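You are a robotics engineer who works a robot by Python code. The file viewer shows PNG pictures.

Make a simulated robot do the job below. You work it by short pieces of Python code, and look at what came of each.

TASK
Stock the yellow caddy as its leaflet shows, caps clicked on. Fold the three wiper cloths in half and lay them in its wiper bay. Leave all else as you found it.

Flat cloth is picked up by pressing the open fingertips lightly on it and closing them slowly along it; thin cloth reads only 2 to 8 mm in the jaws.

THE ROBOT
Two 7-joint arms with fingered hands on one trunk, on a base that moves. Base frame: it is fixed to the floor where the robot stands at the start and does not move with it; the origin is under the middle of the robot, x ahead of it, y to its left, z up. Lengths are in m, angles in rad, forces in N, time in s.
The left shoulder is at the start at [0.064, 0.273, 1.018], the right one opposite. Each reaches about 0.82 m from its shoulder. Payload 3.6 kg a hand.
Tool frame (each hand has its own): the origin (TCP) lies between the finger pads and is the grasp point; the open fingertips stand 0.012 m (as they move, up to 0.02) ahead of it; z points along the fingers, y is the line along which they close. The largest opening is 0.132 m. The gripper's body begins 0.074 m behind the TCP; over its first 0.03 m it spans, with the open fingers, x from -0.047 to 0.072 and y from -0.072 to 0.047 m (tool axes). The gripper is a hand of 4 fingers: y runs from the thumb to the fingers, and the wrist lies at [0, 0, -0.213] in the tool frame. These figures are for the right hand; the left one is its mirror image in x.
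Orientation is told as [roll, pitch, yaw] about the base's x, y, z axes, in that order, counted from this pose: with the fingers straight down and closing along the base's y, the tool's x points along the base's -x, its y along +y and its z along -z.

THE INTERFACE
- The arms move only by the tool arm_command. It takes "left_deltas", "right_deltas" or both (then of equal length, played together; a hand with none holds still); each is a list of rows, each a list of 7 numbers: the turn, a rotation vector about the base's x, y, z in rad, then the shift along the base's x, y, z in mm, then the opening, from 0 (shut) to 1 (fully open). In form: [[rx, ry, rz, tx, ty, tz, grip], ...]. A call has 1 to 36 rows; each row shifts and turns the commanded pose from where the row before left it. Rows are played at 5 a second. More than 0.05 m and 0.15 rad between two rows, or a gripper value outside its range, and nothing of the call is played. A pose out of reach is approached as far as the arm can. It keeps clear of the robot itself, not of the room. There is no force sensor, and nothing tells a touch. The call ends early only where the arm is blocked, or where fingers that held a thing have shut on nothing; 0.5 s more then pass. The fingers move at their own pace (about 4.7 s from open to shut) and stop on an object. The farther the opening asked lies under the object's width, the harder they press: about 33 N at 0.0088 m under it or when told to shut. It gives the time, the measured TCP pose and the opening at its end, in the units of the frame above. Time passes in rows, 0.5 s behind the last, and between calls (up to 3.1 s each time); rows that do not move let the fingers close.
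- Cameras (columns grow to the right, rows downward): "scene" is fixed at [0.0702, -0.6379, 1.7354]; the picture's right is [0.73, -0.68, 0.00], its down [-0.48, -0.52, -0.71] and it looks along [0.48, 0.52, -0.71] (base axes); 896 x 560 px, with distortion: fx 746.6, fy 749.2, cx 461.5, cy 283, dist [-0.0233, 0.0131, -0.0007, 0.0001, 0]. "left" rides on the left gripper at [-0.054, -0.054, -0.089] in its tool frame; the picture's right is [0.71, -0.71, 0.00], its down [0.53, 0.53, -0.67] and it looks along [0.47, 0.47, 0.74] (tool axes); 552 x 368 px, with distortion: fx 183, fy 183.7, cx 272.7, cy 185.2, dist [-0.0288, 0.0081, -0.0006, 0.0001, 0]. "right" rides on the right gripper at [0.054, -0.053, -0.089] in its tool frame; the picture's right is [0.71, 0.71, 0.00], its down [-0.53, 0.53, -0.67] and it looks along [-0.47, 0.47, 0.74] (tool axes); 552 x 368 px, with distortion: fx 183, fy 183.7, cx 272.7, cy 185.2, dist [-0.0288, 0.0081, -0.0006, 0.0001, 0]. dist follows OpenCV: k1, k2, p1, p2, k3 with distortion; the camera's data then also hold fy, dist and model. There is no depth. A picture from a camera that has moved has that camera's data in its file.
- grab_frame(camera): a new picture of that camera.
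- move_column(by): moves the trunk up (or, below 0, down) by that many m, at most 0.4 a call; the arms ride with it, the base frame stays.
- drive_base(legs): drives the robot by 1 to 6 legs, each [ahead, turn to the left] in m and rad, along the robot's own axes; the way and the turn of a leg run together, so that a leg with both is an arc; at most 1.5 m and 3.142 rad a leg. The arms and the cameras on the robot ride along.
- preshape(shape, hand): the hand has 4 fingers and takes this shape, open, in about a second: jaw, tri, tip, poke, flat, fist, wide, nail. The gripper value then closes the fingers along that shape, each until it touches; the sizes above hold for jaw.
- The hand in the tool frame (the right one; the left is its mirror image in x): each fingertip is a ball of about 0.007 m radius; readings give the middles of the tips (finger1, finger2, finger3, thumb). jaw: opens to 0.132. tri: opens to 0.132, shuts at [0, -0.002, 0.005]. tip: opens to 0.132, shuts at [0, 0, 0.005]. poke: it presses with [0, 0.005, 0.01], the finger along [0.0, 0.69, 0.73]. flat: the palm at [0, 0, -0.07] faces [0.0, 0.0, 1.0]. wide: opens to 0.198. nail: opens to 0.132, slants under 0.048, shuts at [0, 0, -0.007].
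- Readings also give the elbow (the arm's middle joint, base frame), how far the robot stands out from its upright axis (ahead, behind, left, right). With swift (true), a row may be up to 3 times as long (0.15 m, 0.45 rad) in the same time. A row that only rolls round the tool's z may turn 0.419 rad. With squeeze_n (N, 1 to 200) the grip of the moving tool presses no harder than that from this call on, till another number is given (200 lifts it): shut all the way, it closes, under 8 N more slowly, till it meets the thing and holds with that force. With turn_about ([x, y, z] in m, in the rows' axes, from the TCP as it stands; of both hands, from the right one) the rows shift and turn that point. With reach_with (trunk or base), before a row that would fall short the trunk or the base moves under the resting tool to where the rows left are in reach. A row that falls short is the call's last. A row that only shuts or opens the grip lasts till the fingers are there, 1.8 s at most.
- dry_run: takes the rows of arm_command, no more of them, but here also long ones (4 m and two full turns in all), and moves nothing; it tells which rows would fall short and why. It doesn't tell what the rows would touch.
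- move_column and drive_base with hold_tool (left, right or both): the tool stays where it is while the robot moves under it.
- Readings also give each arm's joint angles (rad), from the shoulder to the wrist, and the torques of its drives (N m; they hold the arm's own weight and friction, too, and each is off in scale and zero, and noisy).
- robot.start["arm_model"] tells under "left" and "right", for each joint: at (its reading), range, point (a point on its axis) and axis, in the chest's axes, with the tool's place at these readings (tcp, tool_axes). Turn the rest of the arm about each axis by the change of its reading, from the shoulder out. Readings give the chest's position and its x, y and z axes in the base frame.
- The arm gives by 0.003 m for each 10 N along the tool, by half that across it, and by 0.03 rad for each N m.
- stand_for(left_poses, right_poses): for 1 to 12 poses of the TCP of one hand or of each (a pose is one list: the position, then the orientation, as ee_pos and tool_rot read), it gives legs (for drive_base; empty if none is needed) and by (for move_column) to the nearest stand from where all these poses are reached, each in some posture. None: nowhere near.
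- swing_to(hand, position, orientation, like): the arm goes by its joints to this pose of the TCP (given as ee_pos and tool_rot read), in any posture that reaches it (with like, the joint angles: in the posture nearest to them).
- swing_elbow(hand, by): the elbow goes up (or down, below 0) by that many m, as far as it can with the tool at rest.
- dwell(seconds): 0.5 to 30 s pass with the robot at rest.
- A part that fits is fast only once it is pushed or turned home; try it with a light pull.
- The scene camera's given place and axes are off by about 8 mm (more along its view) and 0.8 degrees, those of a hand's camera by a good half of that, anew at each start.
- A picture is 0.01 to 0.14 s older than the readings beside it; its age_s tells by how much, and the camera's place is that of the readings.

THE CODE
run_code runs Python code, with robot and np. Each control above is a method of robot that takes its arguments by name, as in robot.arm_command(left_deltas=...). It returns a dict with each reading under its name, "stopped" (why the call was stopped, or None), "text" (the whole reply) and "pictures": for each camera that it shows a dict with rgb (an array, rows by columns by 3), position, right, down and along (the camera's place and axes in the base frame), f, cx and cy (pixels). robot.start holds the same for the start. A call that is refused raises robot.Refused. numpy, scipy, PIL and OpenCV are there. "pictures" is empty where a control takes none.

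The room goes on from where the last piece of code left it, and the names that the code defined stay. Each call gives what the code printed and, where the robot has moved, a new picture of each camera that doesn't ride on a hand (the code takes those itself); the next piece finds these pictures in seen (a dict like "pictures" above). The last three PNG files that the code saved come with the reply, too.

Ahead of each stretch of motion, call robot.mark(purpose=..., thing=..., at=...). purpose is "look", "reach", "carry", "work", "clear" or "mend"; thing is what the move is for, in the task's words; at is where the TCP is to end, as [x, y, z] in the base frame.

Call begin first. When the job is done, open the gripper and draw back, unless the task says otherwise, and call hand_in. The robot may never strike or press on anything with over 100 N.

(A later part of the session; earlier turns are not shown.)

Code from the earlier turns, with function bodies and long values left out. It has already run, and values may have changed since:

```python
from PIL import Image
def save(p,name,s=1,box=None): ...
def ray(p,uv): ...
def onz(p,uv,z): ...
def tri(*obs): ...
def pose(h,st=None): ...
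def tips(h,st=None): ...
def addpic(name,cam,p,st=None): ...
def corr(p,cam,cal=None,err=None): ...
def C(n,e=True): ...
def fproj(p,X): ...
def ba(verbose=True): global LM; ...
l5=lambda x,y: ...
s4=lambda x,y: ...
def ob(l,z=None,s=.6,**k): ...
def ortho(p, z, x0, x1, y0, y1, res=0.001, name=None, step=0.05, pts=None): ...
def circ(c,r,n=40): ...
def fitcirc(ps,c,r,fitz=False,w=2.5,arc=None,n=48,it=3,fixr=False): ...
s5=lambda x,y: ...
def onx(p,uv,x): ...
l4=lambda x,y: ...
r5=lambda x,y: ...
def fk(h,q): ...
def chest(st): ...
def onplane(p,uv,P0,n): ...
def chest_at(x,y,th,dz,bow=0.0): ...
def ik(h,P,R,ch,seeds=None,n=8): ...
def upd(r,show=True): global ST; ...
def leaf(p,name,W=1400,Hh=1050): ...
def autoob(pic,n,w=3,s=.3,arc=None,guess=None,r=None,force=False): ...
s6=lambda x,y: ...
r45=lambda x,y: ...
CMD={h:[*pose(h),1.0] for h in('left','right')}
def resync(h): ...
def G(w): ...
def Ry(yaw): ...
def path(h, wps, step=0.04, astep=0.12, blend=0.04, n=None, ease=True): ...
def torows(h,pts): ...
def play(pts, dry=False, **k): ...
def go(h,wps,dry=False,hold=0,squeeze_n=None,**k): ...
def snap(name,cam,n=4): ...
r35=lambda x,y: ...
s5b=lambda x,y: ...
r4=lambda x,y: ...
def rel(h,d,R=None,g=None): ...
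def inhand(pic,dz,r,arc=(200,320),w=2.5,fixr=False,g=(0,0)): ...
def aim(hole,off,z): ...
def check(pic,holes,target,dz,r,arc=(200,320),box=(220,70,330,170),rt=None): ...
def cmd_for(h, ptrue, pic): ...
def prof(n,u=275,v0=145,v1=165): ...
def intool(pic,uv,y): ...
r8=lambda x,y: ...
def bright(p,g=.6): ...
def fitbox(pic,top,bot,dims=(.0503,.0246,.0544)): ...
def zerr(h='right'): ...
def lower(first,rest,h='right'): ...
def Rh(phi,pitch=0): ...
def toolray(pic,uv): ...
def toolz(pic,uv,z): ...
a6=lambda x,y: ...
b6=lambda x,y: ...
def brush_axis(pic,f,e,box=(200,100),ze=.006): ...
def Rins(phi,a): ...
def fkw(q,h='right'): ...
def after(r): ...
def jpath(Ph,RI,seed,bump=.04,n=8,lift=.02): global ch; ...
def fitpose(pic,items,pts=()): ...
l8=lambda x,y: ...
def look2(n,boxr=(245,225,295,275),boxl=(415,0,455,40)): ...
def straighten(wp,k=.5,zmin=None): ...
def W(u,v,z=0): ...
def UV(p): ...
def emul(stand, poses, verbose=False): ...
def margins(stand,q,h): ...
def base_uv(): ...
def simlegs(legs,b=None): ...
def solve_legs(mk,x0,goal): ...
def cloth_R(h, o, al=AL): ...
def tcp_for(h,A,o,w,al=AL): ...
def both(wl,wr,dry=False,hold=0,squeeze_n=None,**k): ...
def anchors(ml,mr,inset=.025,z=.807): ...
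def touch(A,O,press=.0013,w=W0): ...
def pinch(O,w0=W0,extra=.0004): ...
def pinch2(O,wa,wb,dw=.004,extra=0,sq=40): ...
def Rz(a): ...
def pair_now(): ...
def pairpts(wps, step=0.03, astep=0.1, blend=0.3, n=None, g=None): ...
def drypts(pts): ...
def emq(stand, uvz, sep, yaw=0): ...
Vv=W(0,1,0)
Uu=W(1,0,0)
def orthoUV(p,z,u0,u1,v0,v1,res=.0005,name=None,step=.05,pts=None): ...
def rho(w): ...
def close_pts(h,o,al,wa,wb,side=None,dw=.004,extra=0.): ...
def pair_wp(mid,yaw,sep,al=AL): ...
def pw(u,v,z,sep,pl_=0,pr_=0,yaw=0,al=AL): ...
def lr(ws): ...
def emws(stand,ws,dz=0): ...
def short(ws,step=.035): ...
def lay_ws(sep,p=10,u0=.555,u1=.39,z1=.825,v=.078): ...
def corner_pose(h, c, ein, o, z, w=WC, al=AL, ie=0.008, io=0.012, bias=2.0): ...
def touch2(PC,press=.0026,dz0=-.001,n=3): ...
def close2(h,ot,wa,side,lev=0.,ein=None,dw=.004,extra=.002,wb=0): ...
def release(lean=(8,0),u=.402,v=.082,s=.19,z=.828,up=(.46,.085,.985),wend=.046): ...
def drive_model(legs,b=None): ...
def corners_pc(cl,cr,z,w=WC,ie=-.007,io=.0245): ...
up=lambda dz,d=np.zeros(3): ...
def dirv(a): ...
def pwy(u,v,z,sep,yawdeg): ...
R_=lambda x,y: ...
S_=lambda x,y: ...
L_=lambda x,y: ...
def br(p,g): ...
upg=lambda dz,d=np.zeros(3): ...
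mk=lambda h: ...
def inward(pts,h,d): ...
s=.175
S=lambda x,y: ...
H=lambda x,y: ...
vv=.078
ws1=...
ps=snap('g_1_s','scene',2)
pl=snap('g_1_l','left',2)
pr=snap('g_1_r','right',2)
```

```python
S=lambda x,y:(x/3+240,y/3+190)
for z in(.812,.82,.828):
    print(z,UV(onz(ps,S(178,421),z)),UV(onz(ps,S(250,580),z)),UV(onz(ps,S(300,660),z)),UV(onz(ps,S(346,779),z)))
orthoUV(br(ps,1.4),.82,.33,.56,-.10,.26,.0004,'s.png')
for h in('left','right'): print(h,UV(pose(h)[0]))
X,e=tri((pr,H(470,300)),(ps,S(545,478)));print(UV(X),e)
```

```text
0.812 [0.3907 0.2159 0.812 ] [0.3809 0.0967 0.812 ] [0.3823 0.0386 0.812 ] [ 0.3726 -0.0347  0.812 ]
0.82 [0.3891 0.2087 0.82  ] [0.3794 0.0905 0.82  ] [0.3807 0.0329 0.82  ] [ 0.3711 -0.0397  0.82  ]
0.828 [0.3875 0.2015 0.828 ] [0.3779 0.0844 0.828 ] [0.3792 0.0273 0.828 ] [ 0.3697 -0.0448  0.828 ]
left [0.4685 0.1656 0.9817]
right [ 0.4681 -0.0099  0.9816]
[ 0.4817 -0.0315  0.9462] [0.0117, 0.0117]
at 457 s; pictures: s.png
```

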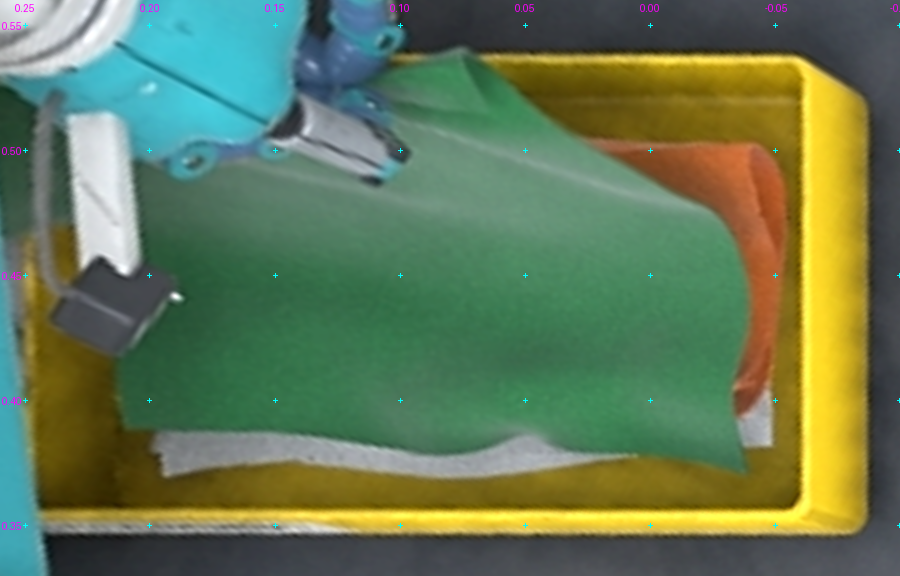

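```python
X,e=tri((pr,H(1025,264)),(pl,H(486,372)));print('left flap',UV(X),e)
X,e=tri((pl,H(1040,242)),(ps,S(545,478)));print('right side max',UV(X),e)
X,e=tri((pr,H(1003,215)),(pl,H(485,300)));print('left side',UV(X),e)
# side edges: intersect with plane u=const
def onu(p,px,u):
    o,d=ray(p,px);t=(u-o@Uu)/(d@Uu);return UV(o+t*d)
print('left side from right cam',[onu(pr,H(*q),.468) for q in[(1003,262),(1003,215),(985,180)]])
print('right side from right cam',[onu(pr,H(*q),.468) for q in[(440,315),(425,270),(420,200)]])
print('right side from left cam',[onu(pl,H(*q),.468) for q in[(1100,262),(1040,242),(990,248),(875,207)]])
print('right side from scene',[onu(ps,S(*q),.47) for q in[(545,478),(530,560),(528,660)]])
save(br(pl,1.8),'l.png',6,(215,130,335,210));save(br(pr,1.5),'r.png',6,(440,80,552,190))
```

```text
left flap [0.4558 0.1842 0.9663] [0.0049, 0.0049]
right side max [ 0.4865 -0.0324  0.9596] [0.0016, 0.0016]
left side [0.455  0.1883 0.9358] [0.0057, 0.0057]
left side from right cam [array([0.468 , 0.1989, 0.9485]), array([0.468 , 0.2449, 0.9082]), array([0.468 , 0.2816, 0.8647])]
right side from right cam [array([ 0.468 , -0.0455,  0.9536]), array([ 0.468 , -0.0531,  0.9236]), array([ 0.468 , -0.0613,  0.855 ])]
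right side from left cam [array([ 0.468 , -0.0924,  0.9523]), array([ 0.468 , -0.088 ,  0.9316]), array([ 0.468 , -0.0569,  0.9337]), array([ 0.468 , -0.0386,  0.8824])]
right side from scene [array([ 0.47  , -0.0698,  1.0091]), array([ 0.47  , -0.0494,  0.931 ]), array([ 0.47  , -0.0388,  0.8418])]
at 457 s; pictures: l.png, r.png
```

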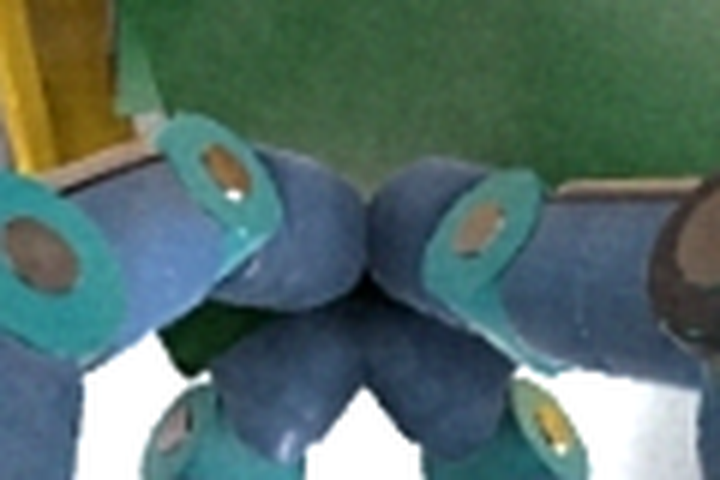

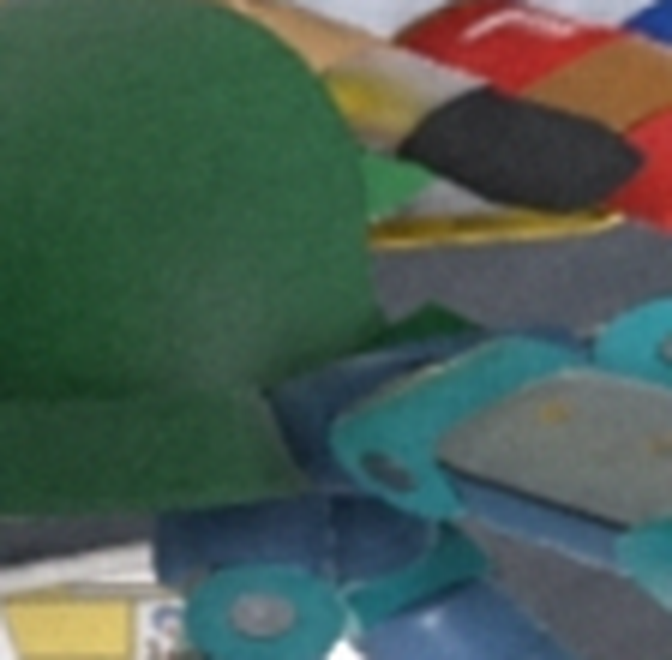

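```python
yw=np.radians(-3.5)
ws2=[pw(.497,.080,.952,s,1,-9,yw*.4),pw(.508,.082,.928,s,0,-11,yw*.7),pw(.478,.085,.921,s,2,-8,yw),pw(.439,.088,.897,s,5,-4,yw),pw(.409,.090,.866,s,7,0,yw),pw(.401,.090,.845,s,8,0,yw)]
print([UV(w[0]) for w in ws2[-1]])
n,t=short(ws2,.013);print(n,t)
if t==['every row is in reach']:
    robot.mark(purpose='work',thing='green wiper cloth (fold in half)',at=[float(x) for x in W(.401,.09,.845)])
    both(*lr(ws2),step=.013,blend=.012)
    ps=snap('g_2_s','scene',2);pl=snap('g_2_l','left',2);pr=snap('g_2_r','right',2)
    save(br(ps,1.4),'s.png',3,(240,190,520,490));save(br(pl,1.4),'l.png',2);save(br(pr,1.3),'r.png',2)
```

```text
[array([0.4063, 0.1773, 0.845 ]), array([0.3957, 0.0027, 0.845 ])]
17 ['every row is in reach']
left t 460.9 at [0.435  0.087  0.8446] err mm [ 0.3 -0.1 -0.4] rot err [0.003 0.002 0.002] w 0.0147 q [ 1.48  0.2  -1.81  1.5  -1.67  0.83  1.52]
right t 460.9 at [ 0.3869 -0.0816  0.8446] err mm [-0.3 -0.3 -0.4] rot err [-0.001 -0.    -0.002] w 0.0157 q [ 1.03  0.73 -1.28  1.44  1.4  -1.27 -0.57]
at 461 s; pictures: scene, s.png, l.png, r.png
```

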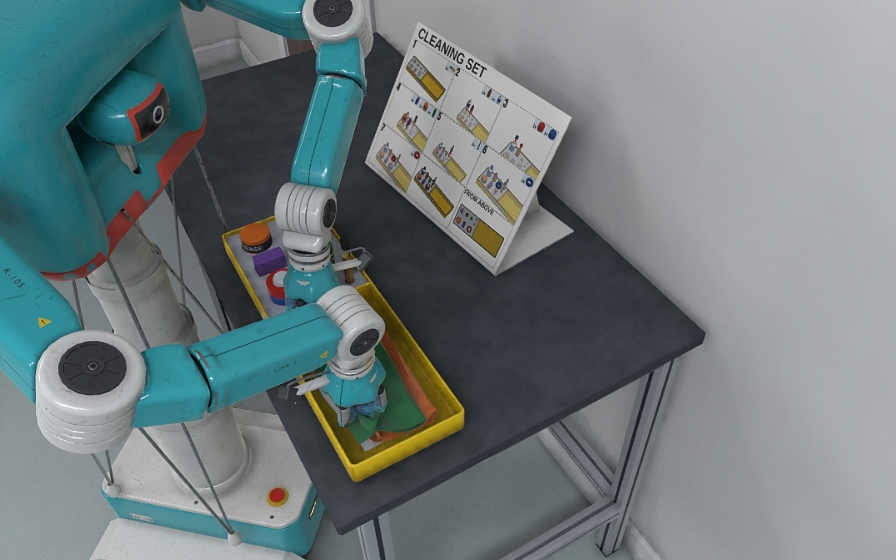

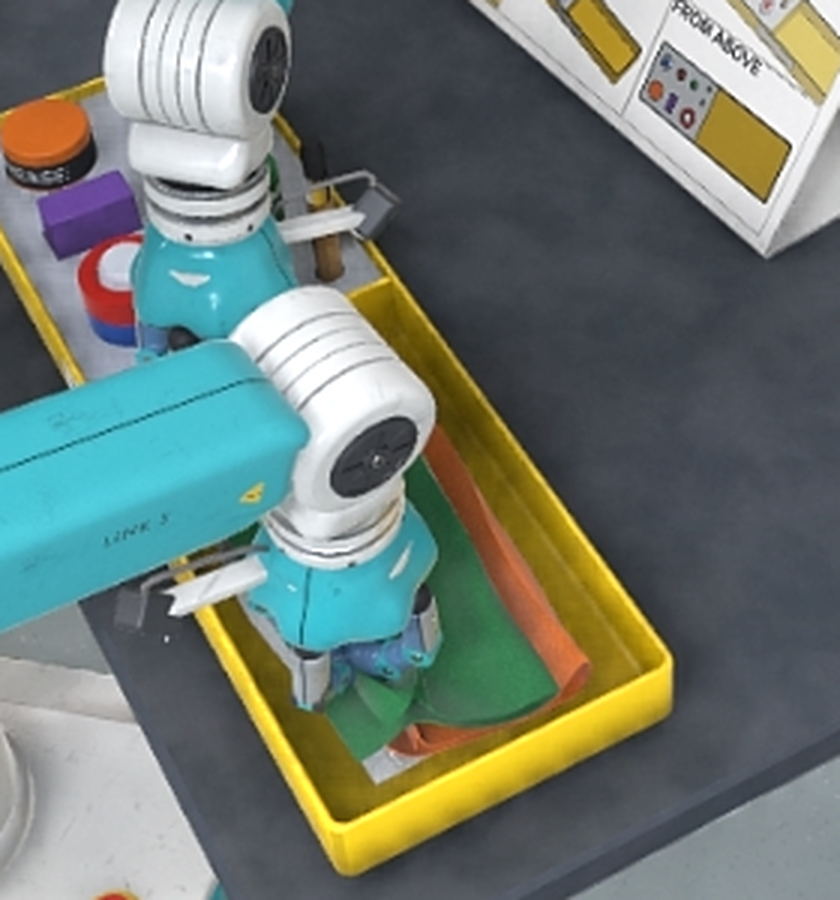

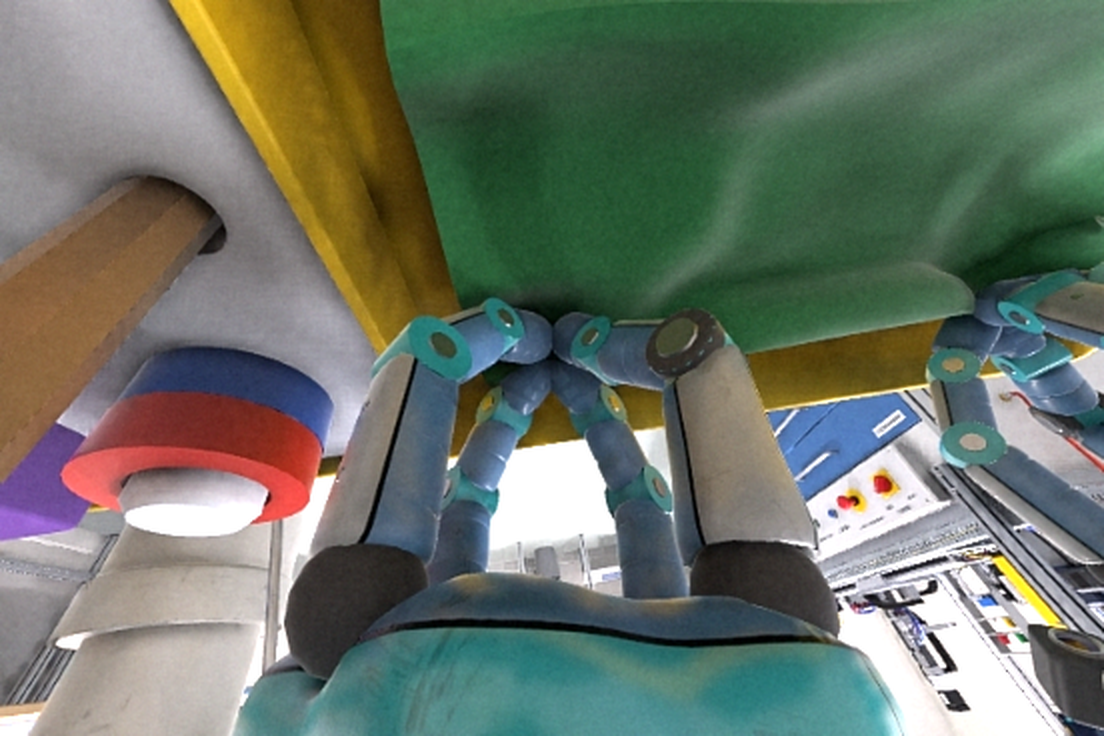

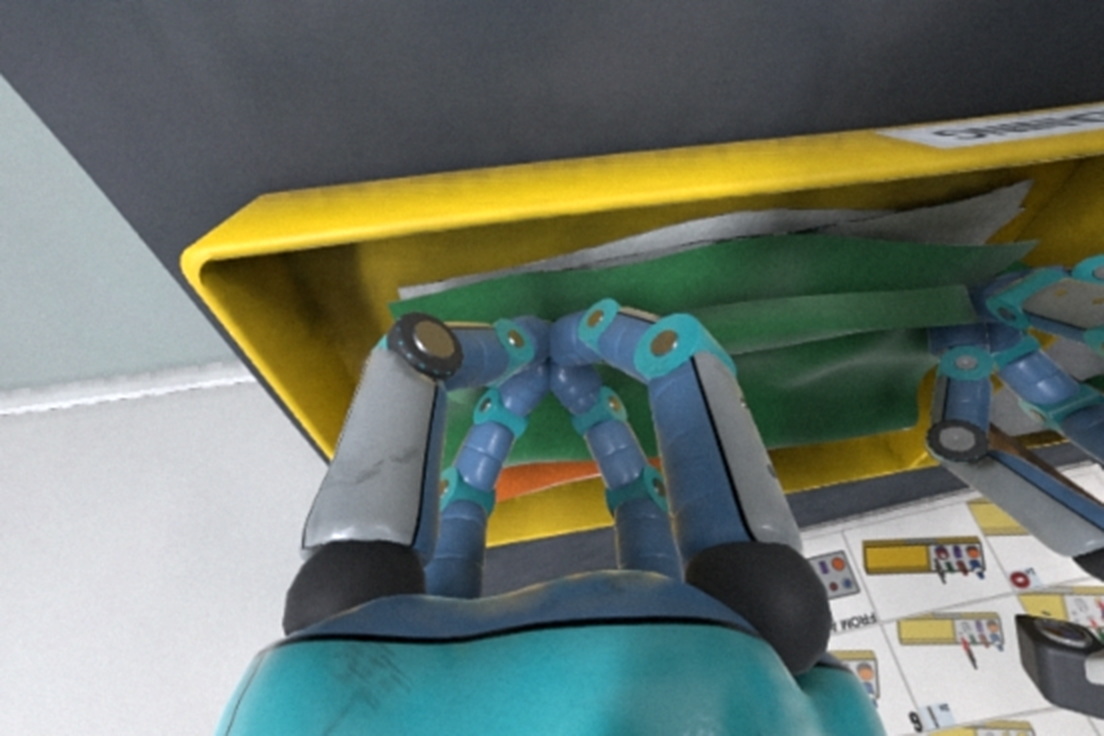

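```python
def onv(p,px,v):
    o,d=ray(p,px);t=(v-o@Vv)/(d@Vv);return UV(o+t*d)
def line_at(p,pxs,zs):
    return [[UV(onz(p,H(*q),z)).round(3).tolist() for q in pxs] for z in zs]
print('cams',UV(pl['position']),UV(pr['position']))
for nm,p,pxs in [('A',pr,[(720,304),(830,295),(960,285)]),('B',pr,[(735,352),(830,338),(930,328)]),('C',pl,[(710,295),(850,272),(925,262)]),('D',pl,[(755,350),(850,333),(940,318)])]:
    print(nm)
    for l in line_at(p,pxs,[.825,.835,.845,.855]): print('  ',l)
print('under edge',line_at(pr,[(388,302),(600,266),(800,233),(1036,241)],[.815,.822]))
print('fold',line_at(pr,[(510,465),(640,456),(790,447),(917,425)],[.835,.845]))
print('scene under corner',UV(onz(ps,S(362,763),.817)),'fold right',UV(onz(ps,S(558,690),.835)))
save(br(pr,1.6),'r.png',4,(300,90,552,250));save(br(pl,1.7),'l.png',4,(300,60,552,220));save(br(ps,1.6),'s.png',8,(330,380,440,460))
```

```text
cams [0.4937 0.1861 0.9205] [ 0.3191 -0.0065  0.9312]
A
   [[0.397, 0.069, 0.825], [0.399, 0.115, 0.825], [0.403, 0.175, 0.825]]
   [[0.389, 0.062, 0.835], [0.392, 0.104, 0.835], [0.395, 0.158, 0.835]]
   [[0.382, 0.055, 0.845], [0.384, 0.092, 0.845], [0.387, 0.141, 0.845]]
   [[0.375, 0.048, 0.855], [0.377, 0.081, 0.855], [0.38, 0.124, 0.855]]
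B
   [[0.422, 0.083, 0.825], [0.422, 0.127, 0.825], [0.425, 0.177, 0.825]]
   [[0.413, 0.075, 0.835], [0.413, 0.114, 0.835], [0.415, 0.16, 0.835]]
   [[0.403, 0.066, 0.845], [0.403, 0.102, 0.845], [0.405, 0.142, 0.845]]
   [[0.393, 0.058, 0.855], [0.393, 0.089, 0.855], [0.395, 0.125, 0.855]]
C
   [[0.407, 0.116, 0.825], [0.41, 0.062, 0.825], [0.41, 0.032, 0.825]]
   [[0.416, 0.123, 0.835], [0.418, 0.075, 0.835], [0.419, 0.048, 0.835]]
   [[0.425, 0.131, 0.845], [0.427, 0.088, 0.845], [0.427, 0.064, 0.845]]
   [[0.434, 0.138, 0.855], [0.436, 0.101, 0.855], [0.436, 0.08, 0.855]]
D
   [[0.372, 0.084, 0.825], [0.374, 0.04, 0.825], [0.376, -0.004, 0.825]]
   [[0.385, 0.095, 0.835], [0.387, 0.055, 0.835], [0.388, 0.016, 0.835]]
   [[0.397, 0.105, 0.845], [0.399, 0.07, 0.845], [0.4, 0.036, 0.845]]
   [[0.41, 0.116, 0.855], [0.412, 0.086, 0.855], [0.413, 0.056, 0.855]]
under edge [[[0.384, -0.049, 0.815], [0.381, 0.026, 0.815], [0.377, 0.1, 0.815], [0.394, 0.213, 0.815]], [[0.38, -0.047, 0.822], [0.377, 0.024, 0.822], [0.374, 0.094, 0.822], [0.389, 0.2, 0.822]]]
fold [[[0.463, -0.018, 0.835], [0.473, 0.044, 0.835], [0.488, 0.129, 0.835], [0.489, 0.205, 0.835]], [[0.448, -0.017, 0.845], [0.457, 0.039, 0.845], [0.471, 0.115, 0.845], [0.471, 0.183, 0.845]]]
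scene under corner [ 0.3819 -0.0339  0.817 ] fold right [ 0.476 -0.057  0.835]
at 461 s; pictures: r.png, l.png, s.png
```

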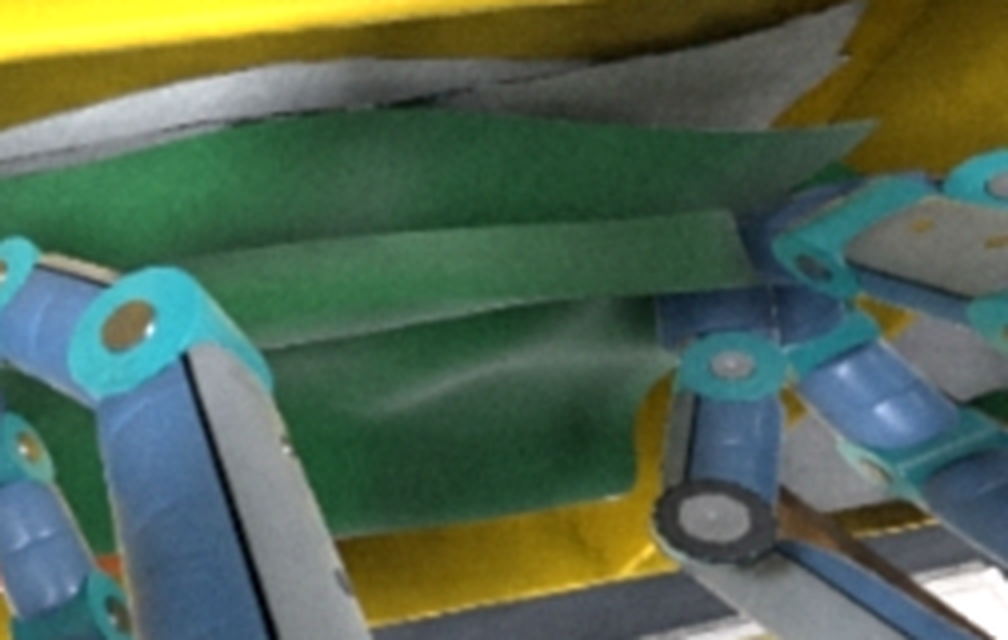

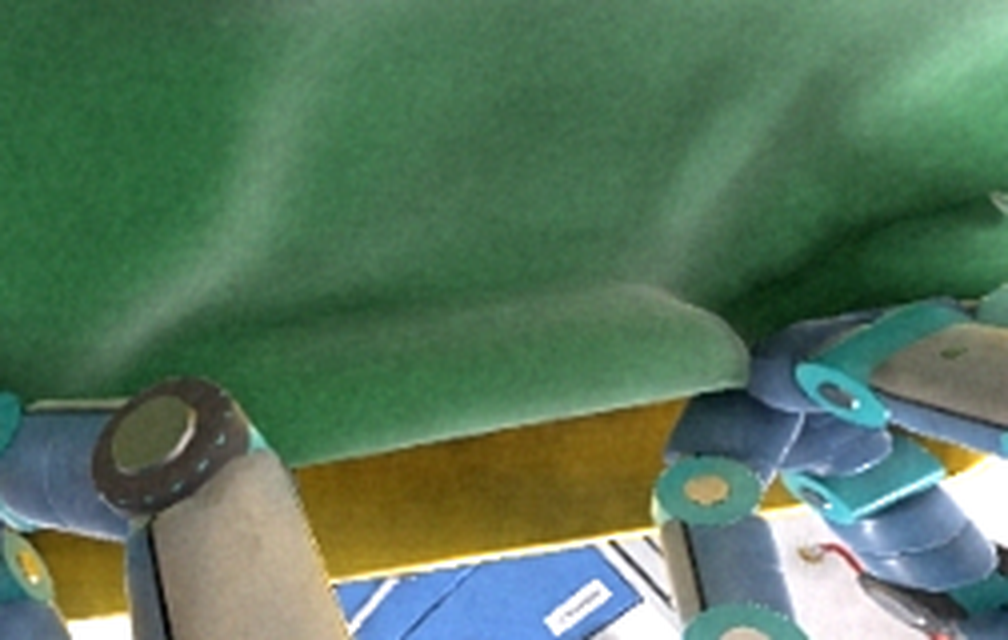

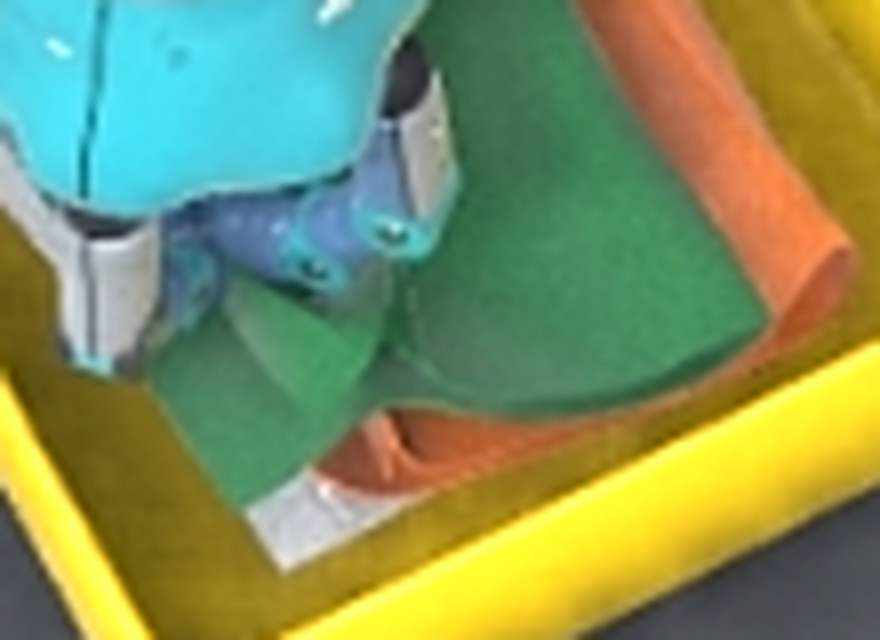

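```python
robot.mark(purpose='clear',thing='green wiper cloth',at=[float(x) for x in W(.46,.09,.99)])
release(lean=(8,0),u=.401,v=.09,s=.175,z=.845,up=(.46,.09,.99),wend=.055)
ps=snap('g_3_s','scene',3);pl=snap('g_3_l','left',3);pr=snap('g_3_r','right',3)
save(br(ps,1.4),'s.png',3,(240,190,520,490));save(br(pl,1.4),'l.png',2);save(br(pr,1.3),'r.png',2)
```

```text
left t 465.1 at [0.4874 0.0759 0.9903] err mm [0.2 0.  0.3] rot err [ 0.003 -0.003  0.   ] w 0.0531 q [ 1.76  0.41 -1.69  1.7  -1.51  1.05  1.58]
right t 465.1 at [ 0.4495 -0.0962  0.9894] err mm [-0.6 -1.  -0.6] rot err [ 0.004 -0.002 -0.003] w 0.0554 q [ 1.31  0.68 -1.19  1.34  1.58 -1.52 -0.62]
at 465 s; pictures: scene, s.png, l.png, r.png
```

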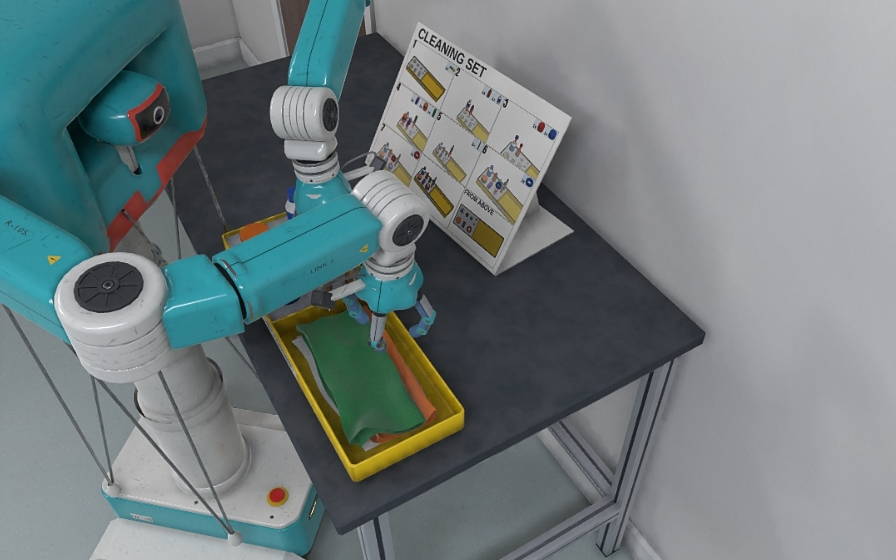

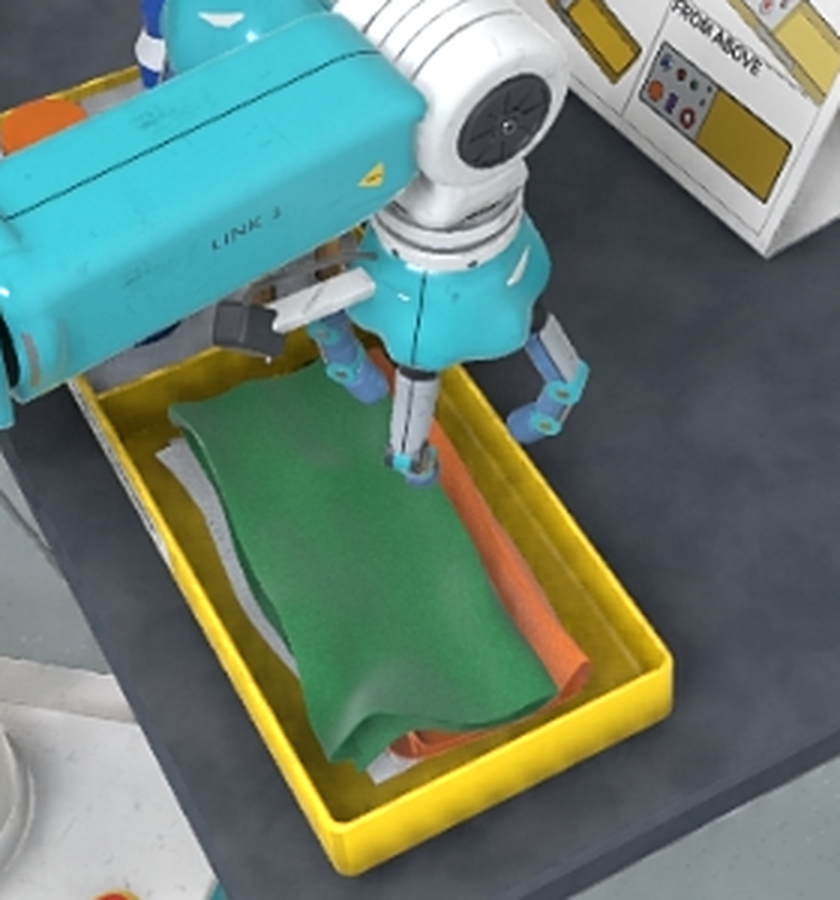

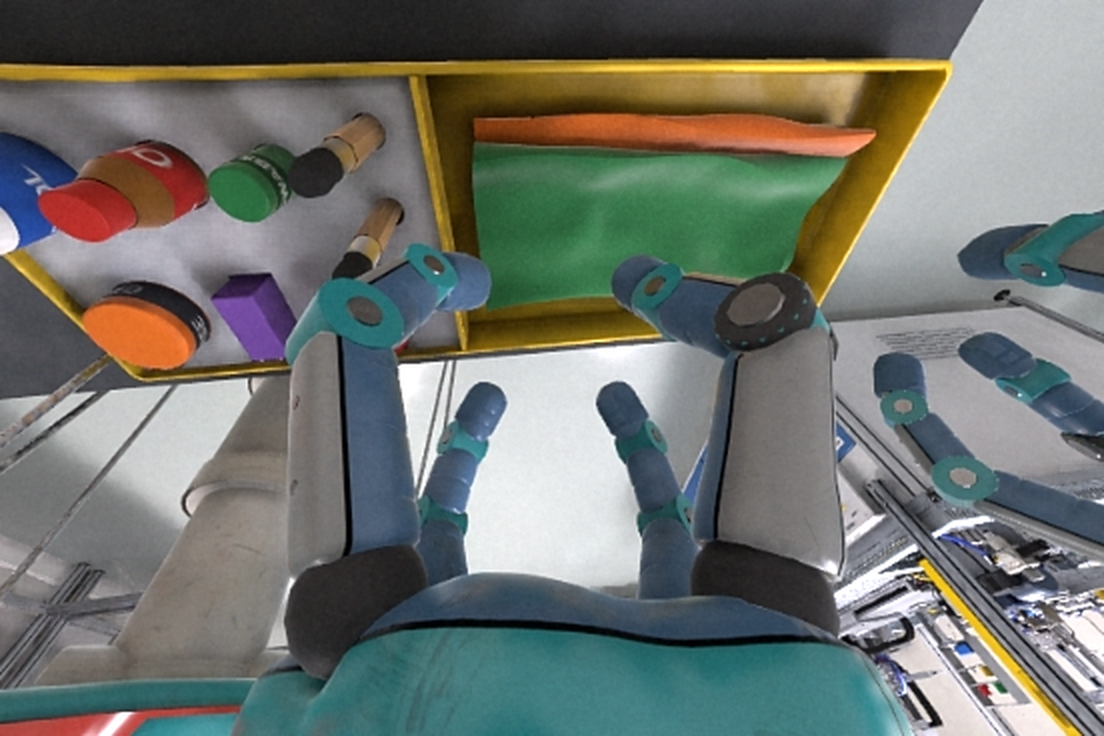

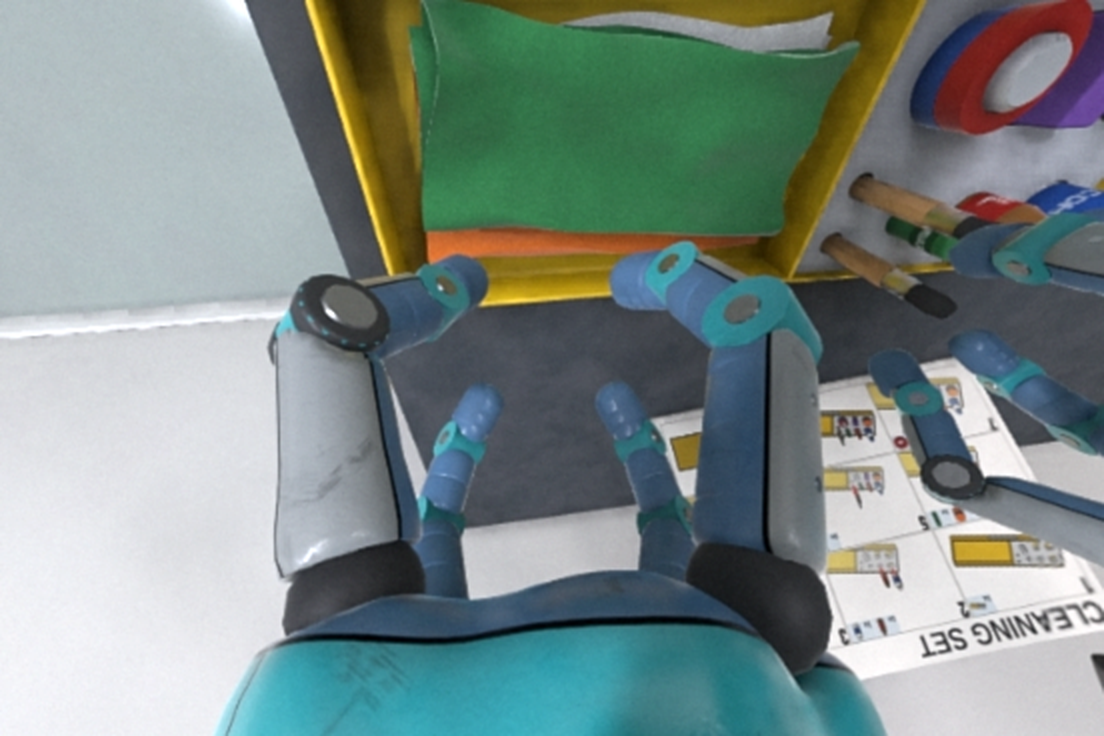

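```python
for nm,obs in [('top front-left',[(ps,S(169,408)),(pr,H(859,43))]),('fold right',[(ps,S(558,692)),(pl,H(846,158)),(pr,H(424,230))]),('fold left',[(pl,H(473,143)),(pr,H(780,234))]),('orange fold right',[(ps,S(588,662)),(pl,H(876,131))]),('under right corner',[(ps,S(360,772)),(pr,H(410,28))])]:
    X,e=tri(*obs);print(nm,UV(X),e)
print('top right corner',UV(onz(ps,S(331,763),.818)))
print('hump',UV(onz(ps,S(372,714),.835)),UV(onz(pr,H(437,70),.835)))
orthoUV(br(ps,1.4),.825,.33,.56,-.10,.26,.0004,'s.png')
orthoUV(br(pr,1.3),.825,.33,.56,-.10,.26,.0004,'r.png')
save(br(ps,1.6),'l.png',8,(330,380,440,460))
```

```text
top front-left [0.3836 0.1945 0.8444] [0.0024, 0.0024]
fold right [ 0.4774 -0.0547  0.8268] [0.0015, 0.0014, 0.0023]
fold left [0.4927 0.2001 0.8346] [0.0017, 0.0017]
orange fold right [ 0.4952 -0.053   0.8391] [0.0004, 0.0004]
under right corner [ 0.3779 -0.0427  0.8247] [0.0003, 0.0003]
top right corner [ 0.3691 -0.0269  0.818 ]
hump [ 0.3942 -0.0234  0.835 ] [ 0.3941 -0.032   0.835 ]
at 465 s; pictures: s.png, r.png, l.png
```

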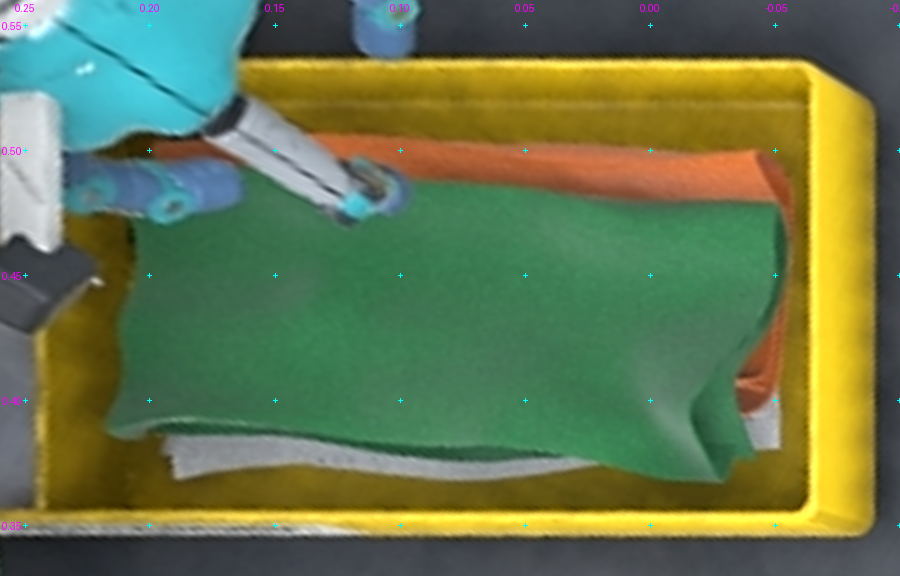

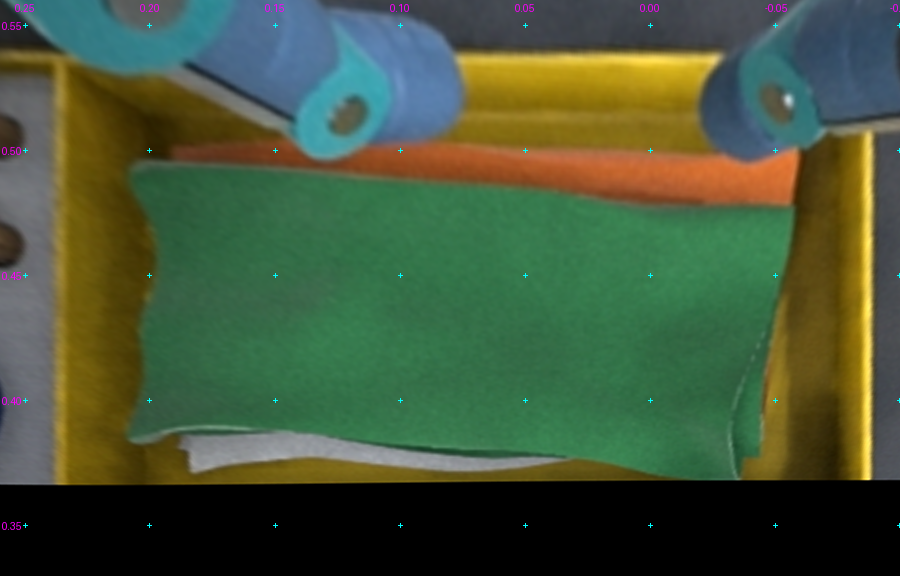

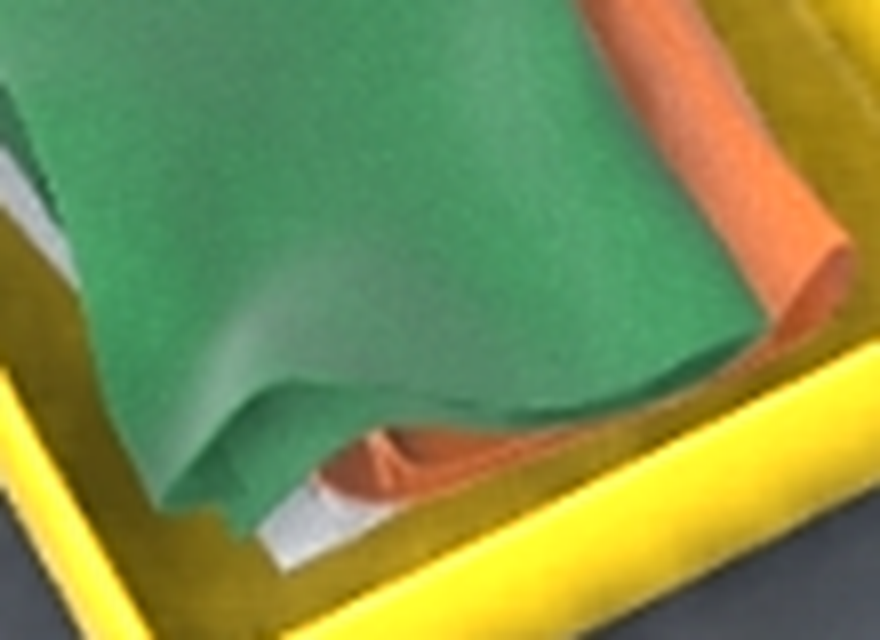

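```python
wl=[(W(.46,.26,1.13),CMD['left'][1],1.0)];wr=[(W(.39,0.0,1.13),CMD['right'][1],1.0)]
ok=both(wl,wr,dry=True,step=.014)
if ok:
    robot.mark(purpose='clear',thing='yellow caddy',at=[float(x) for x in W(.39,0,1.13)])
    both(wl,wr,step=.014)
    ps=snap('f_s','scene',3);pl=snap('f_l','left',3);pr=snap('f_r','right',3)
    save(br(ps,1.3),'s.png',3,(200,170,520,490));save(br(pl,1.3),'l.png',3,(60,0,460,200));save(br(pr,1.2),'r.png',3,(140,0,552,220))
```

```text
13 ['every row is in reach']
left t 468.1 at [0.5057 0.1565 1.1305] err mm [1.  0.  0.5] rot err [ 0.002 -0.004  0.002] w 0.1312 q [ 1.98  0.74 -1.52  2.05 -1.27  1.2   1.61]
right t 468.1 at [ 0.3805 -0.0835  1.1302] err mm [-0.6 -0.8  0.2] rot err [ 0.004 -0.003 -0.003] w 0.1318 q [ 1.42  0.95 -1.03  1.64  1.78 -1.74 -0.5 ]
at 468 s; pictures: scene, s.png, l.png, r.png
```

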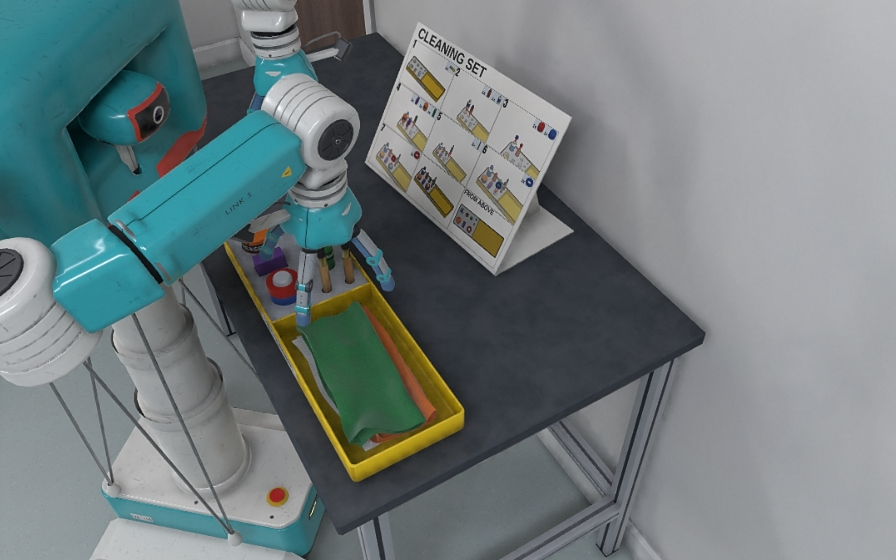

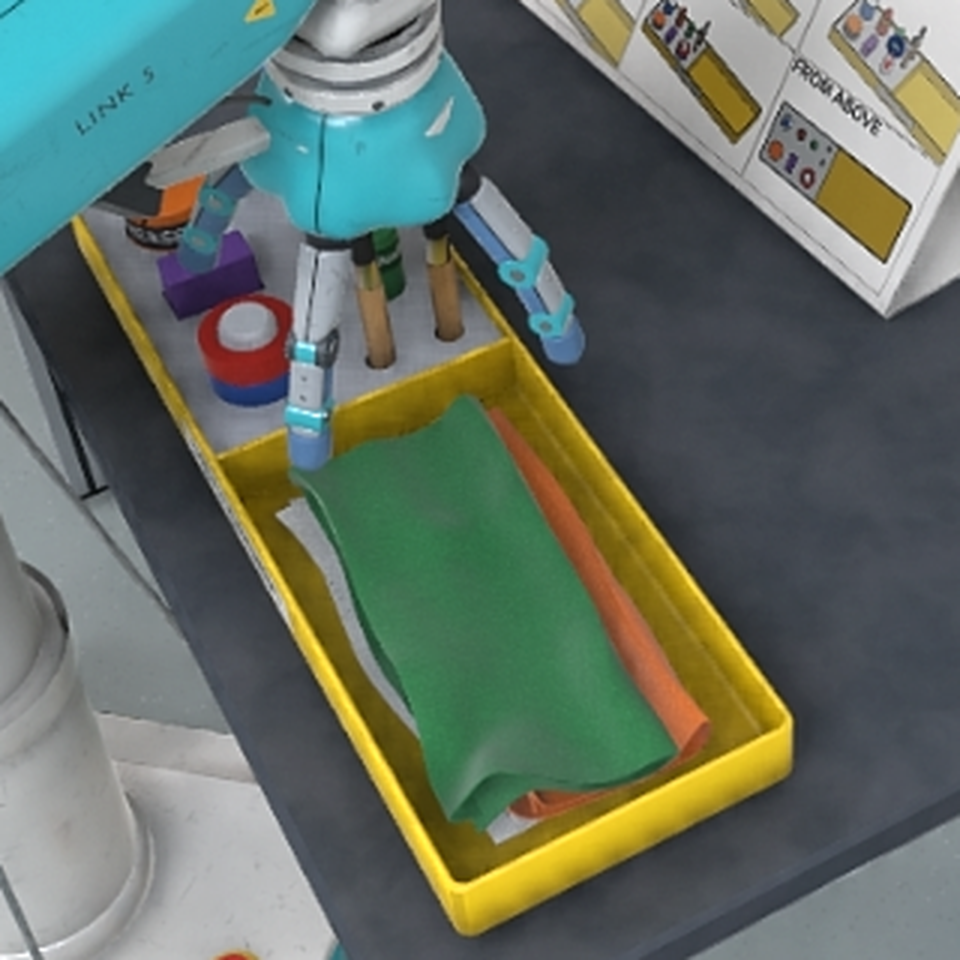

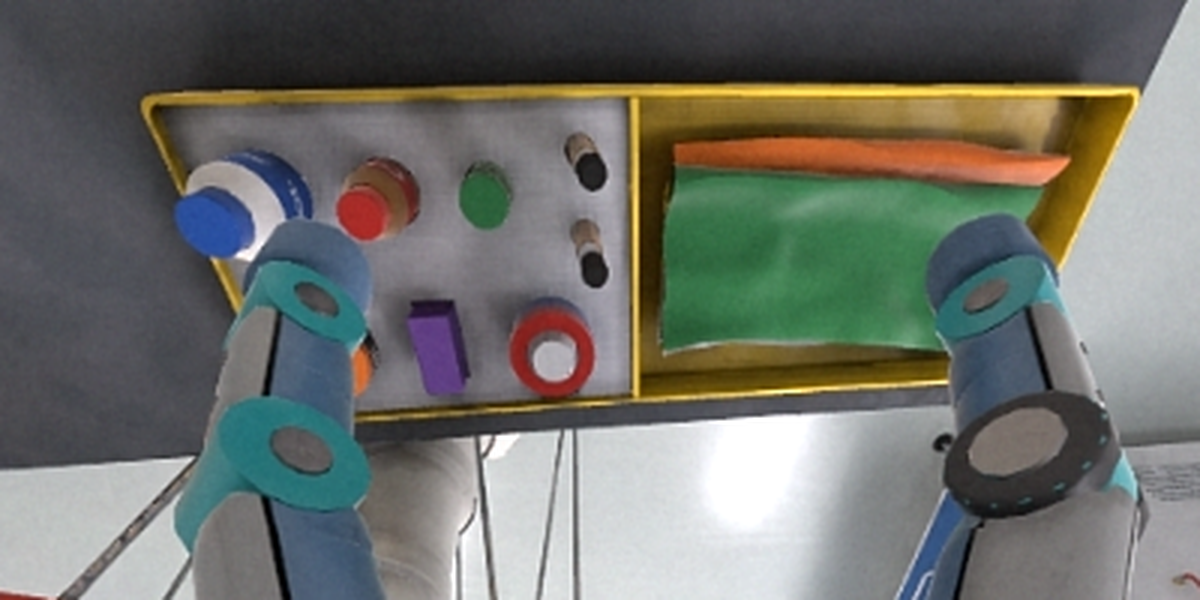

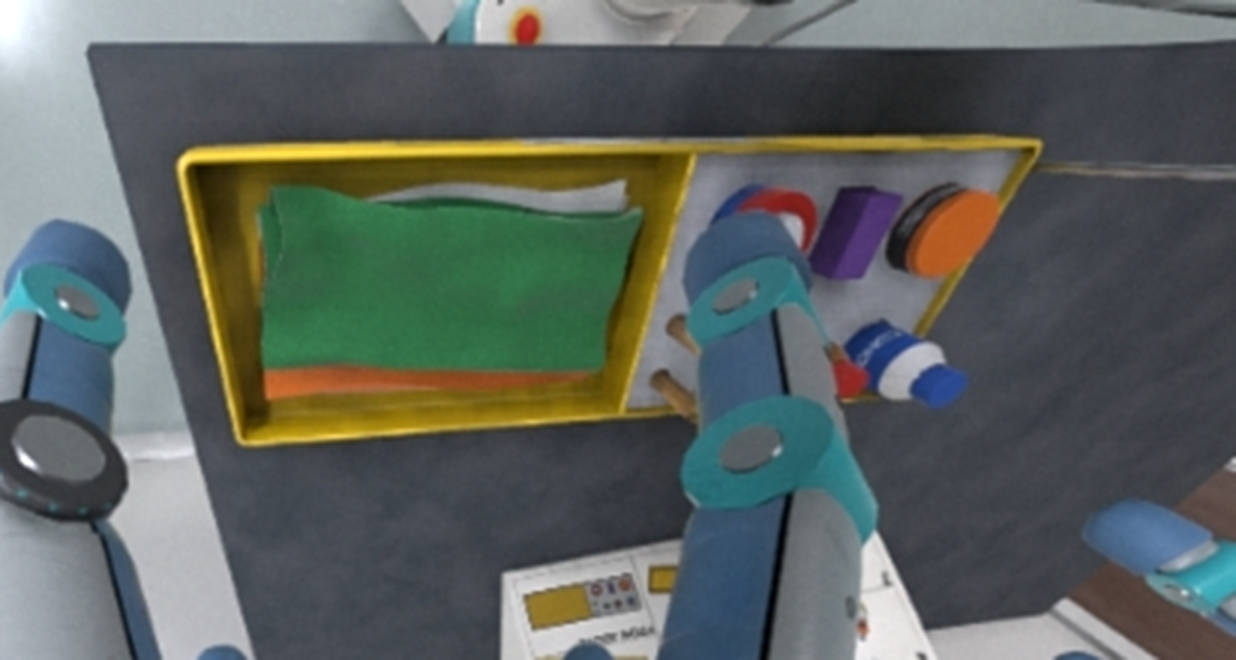

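```python
a=robot.start['pictures']['scene']['rgb'];b=ps['rgb']
Image.fromarray(np.vstack([a,b]).astype(np.uint8)).save('s.png')
Image.fromarray(((a.astype(float)+b)/2).astype(np.uint8)).resize((1344,840)).save('l.png')
```

```text
at 468 s; pictures: s.png, l.png
```

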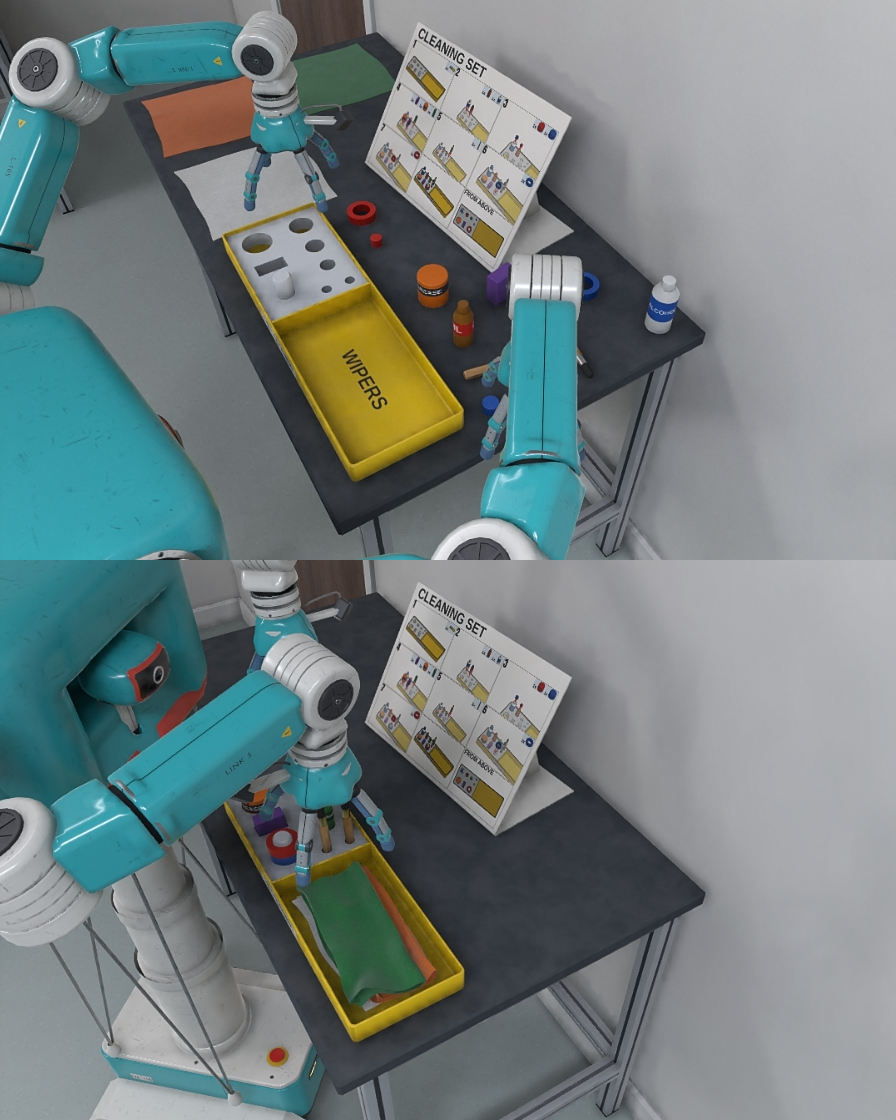

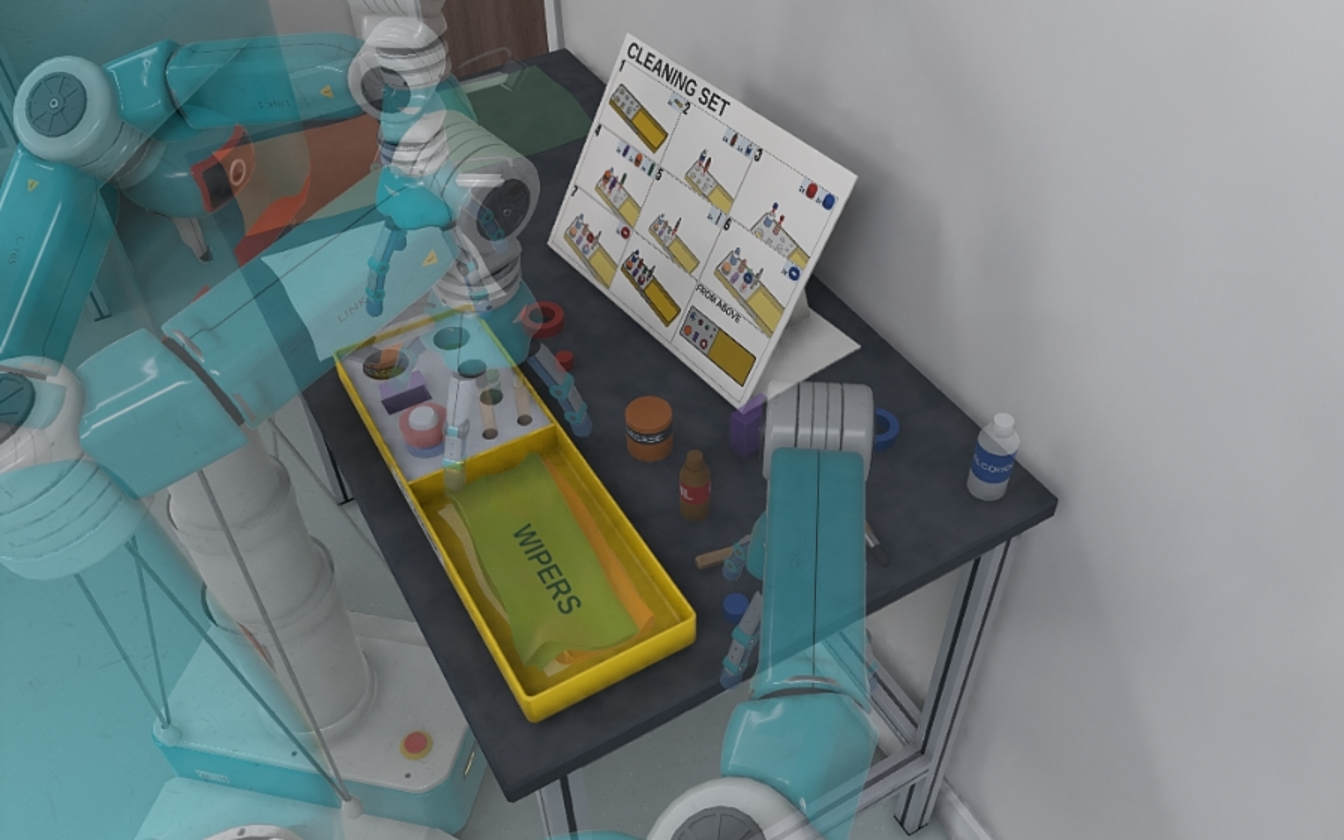

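Request:
hand_in()

```text
Handed in.
```

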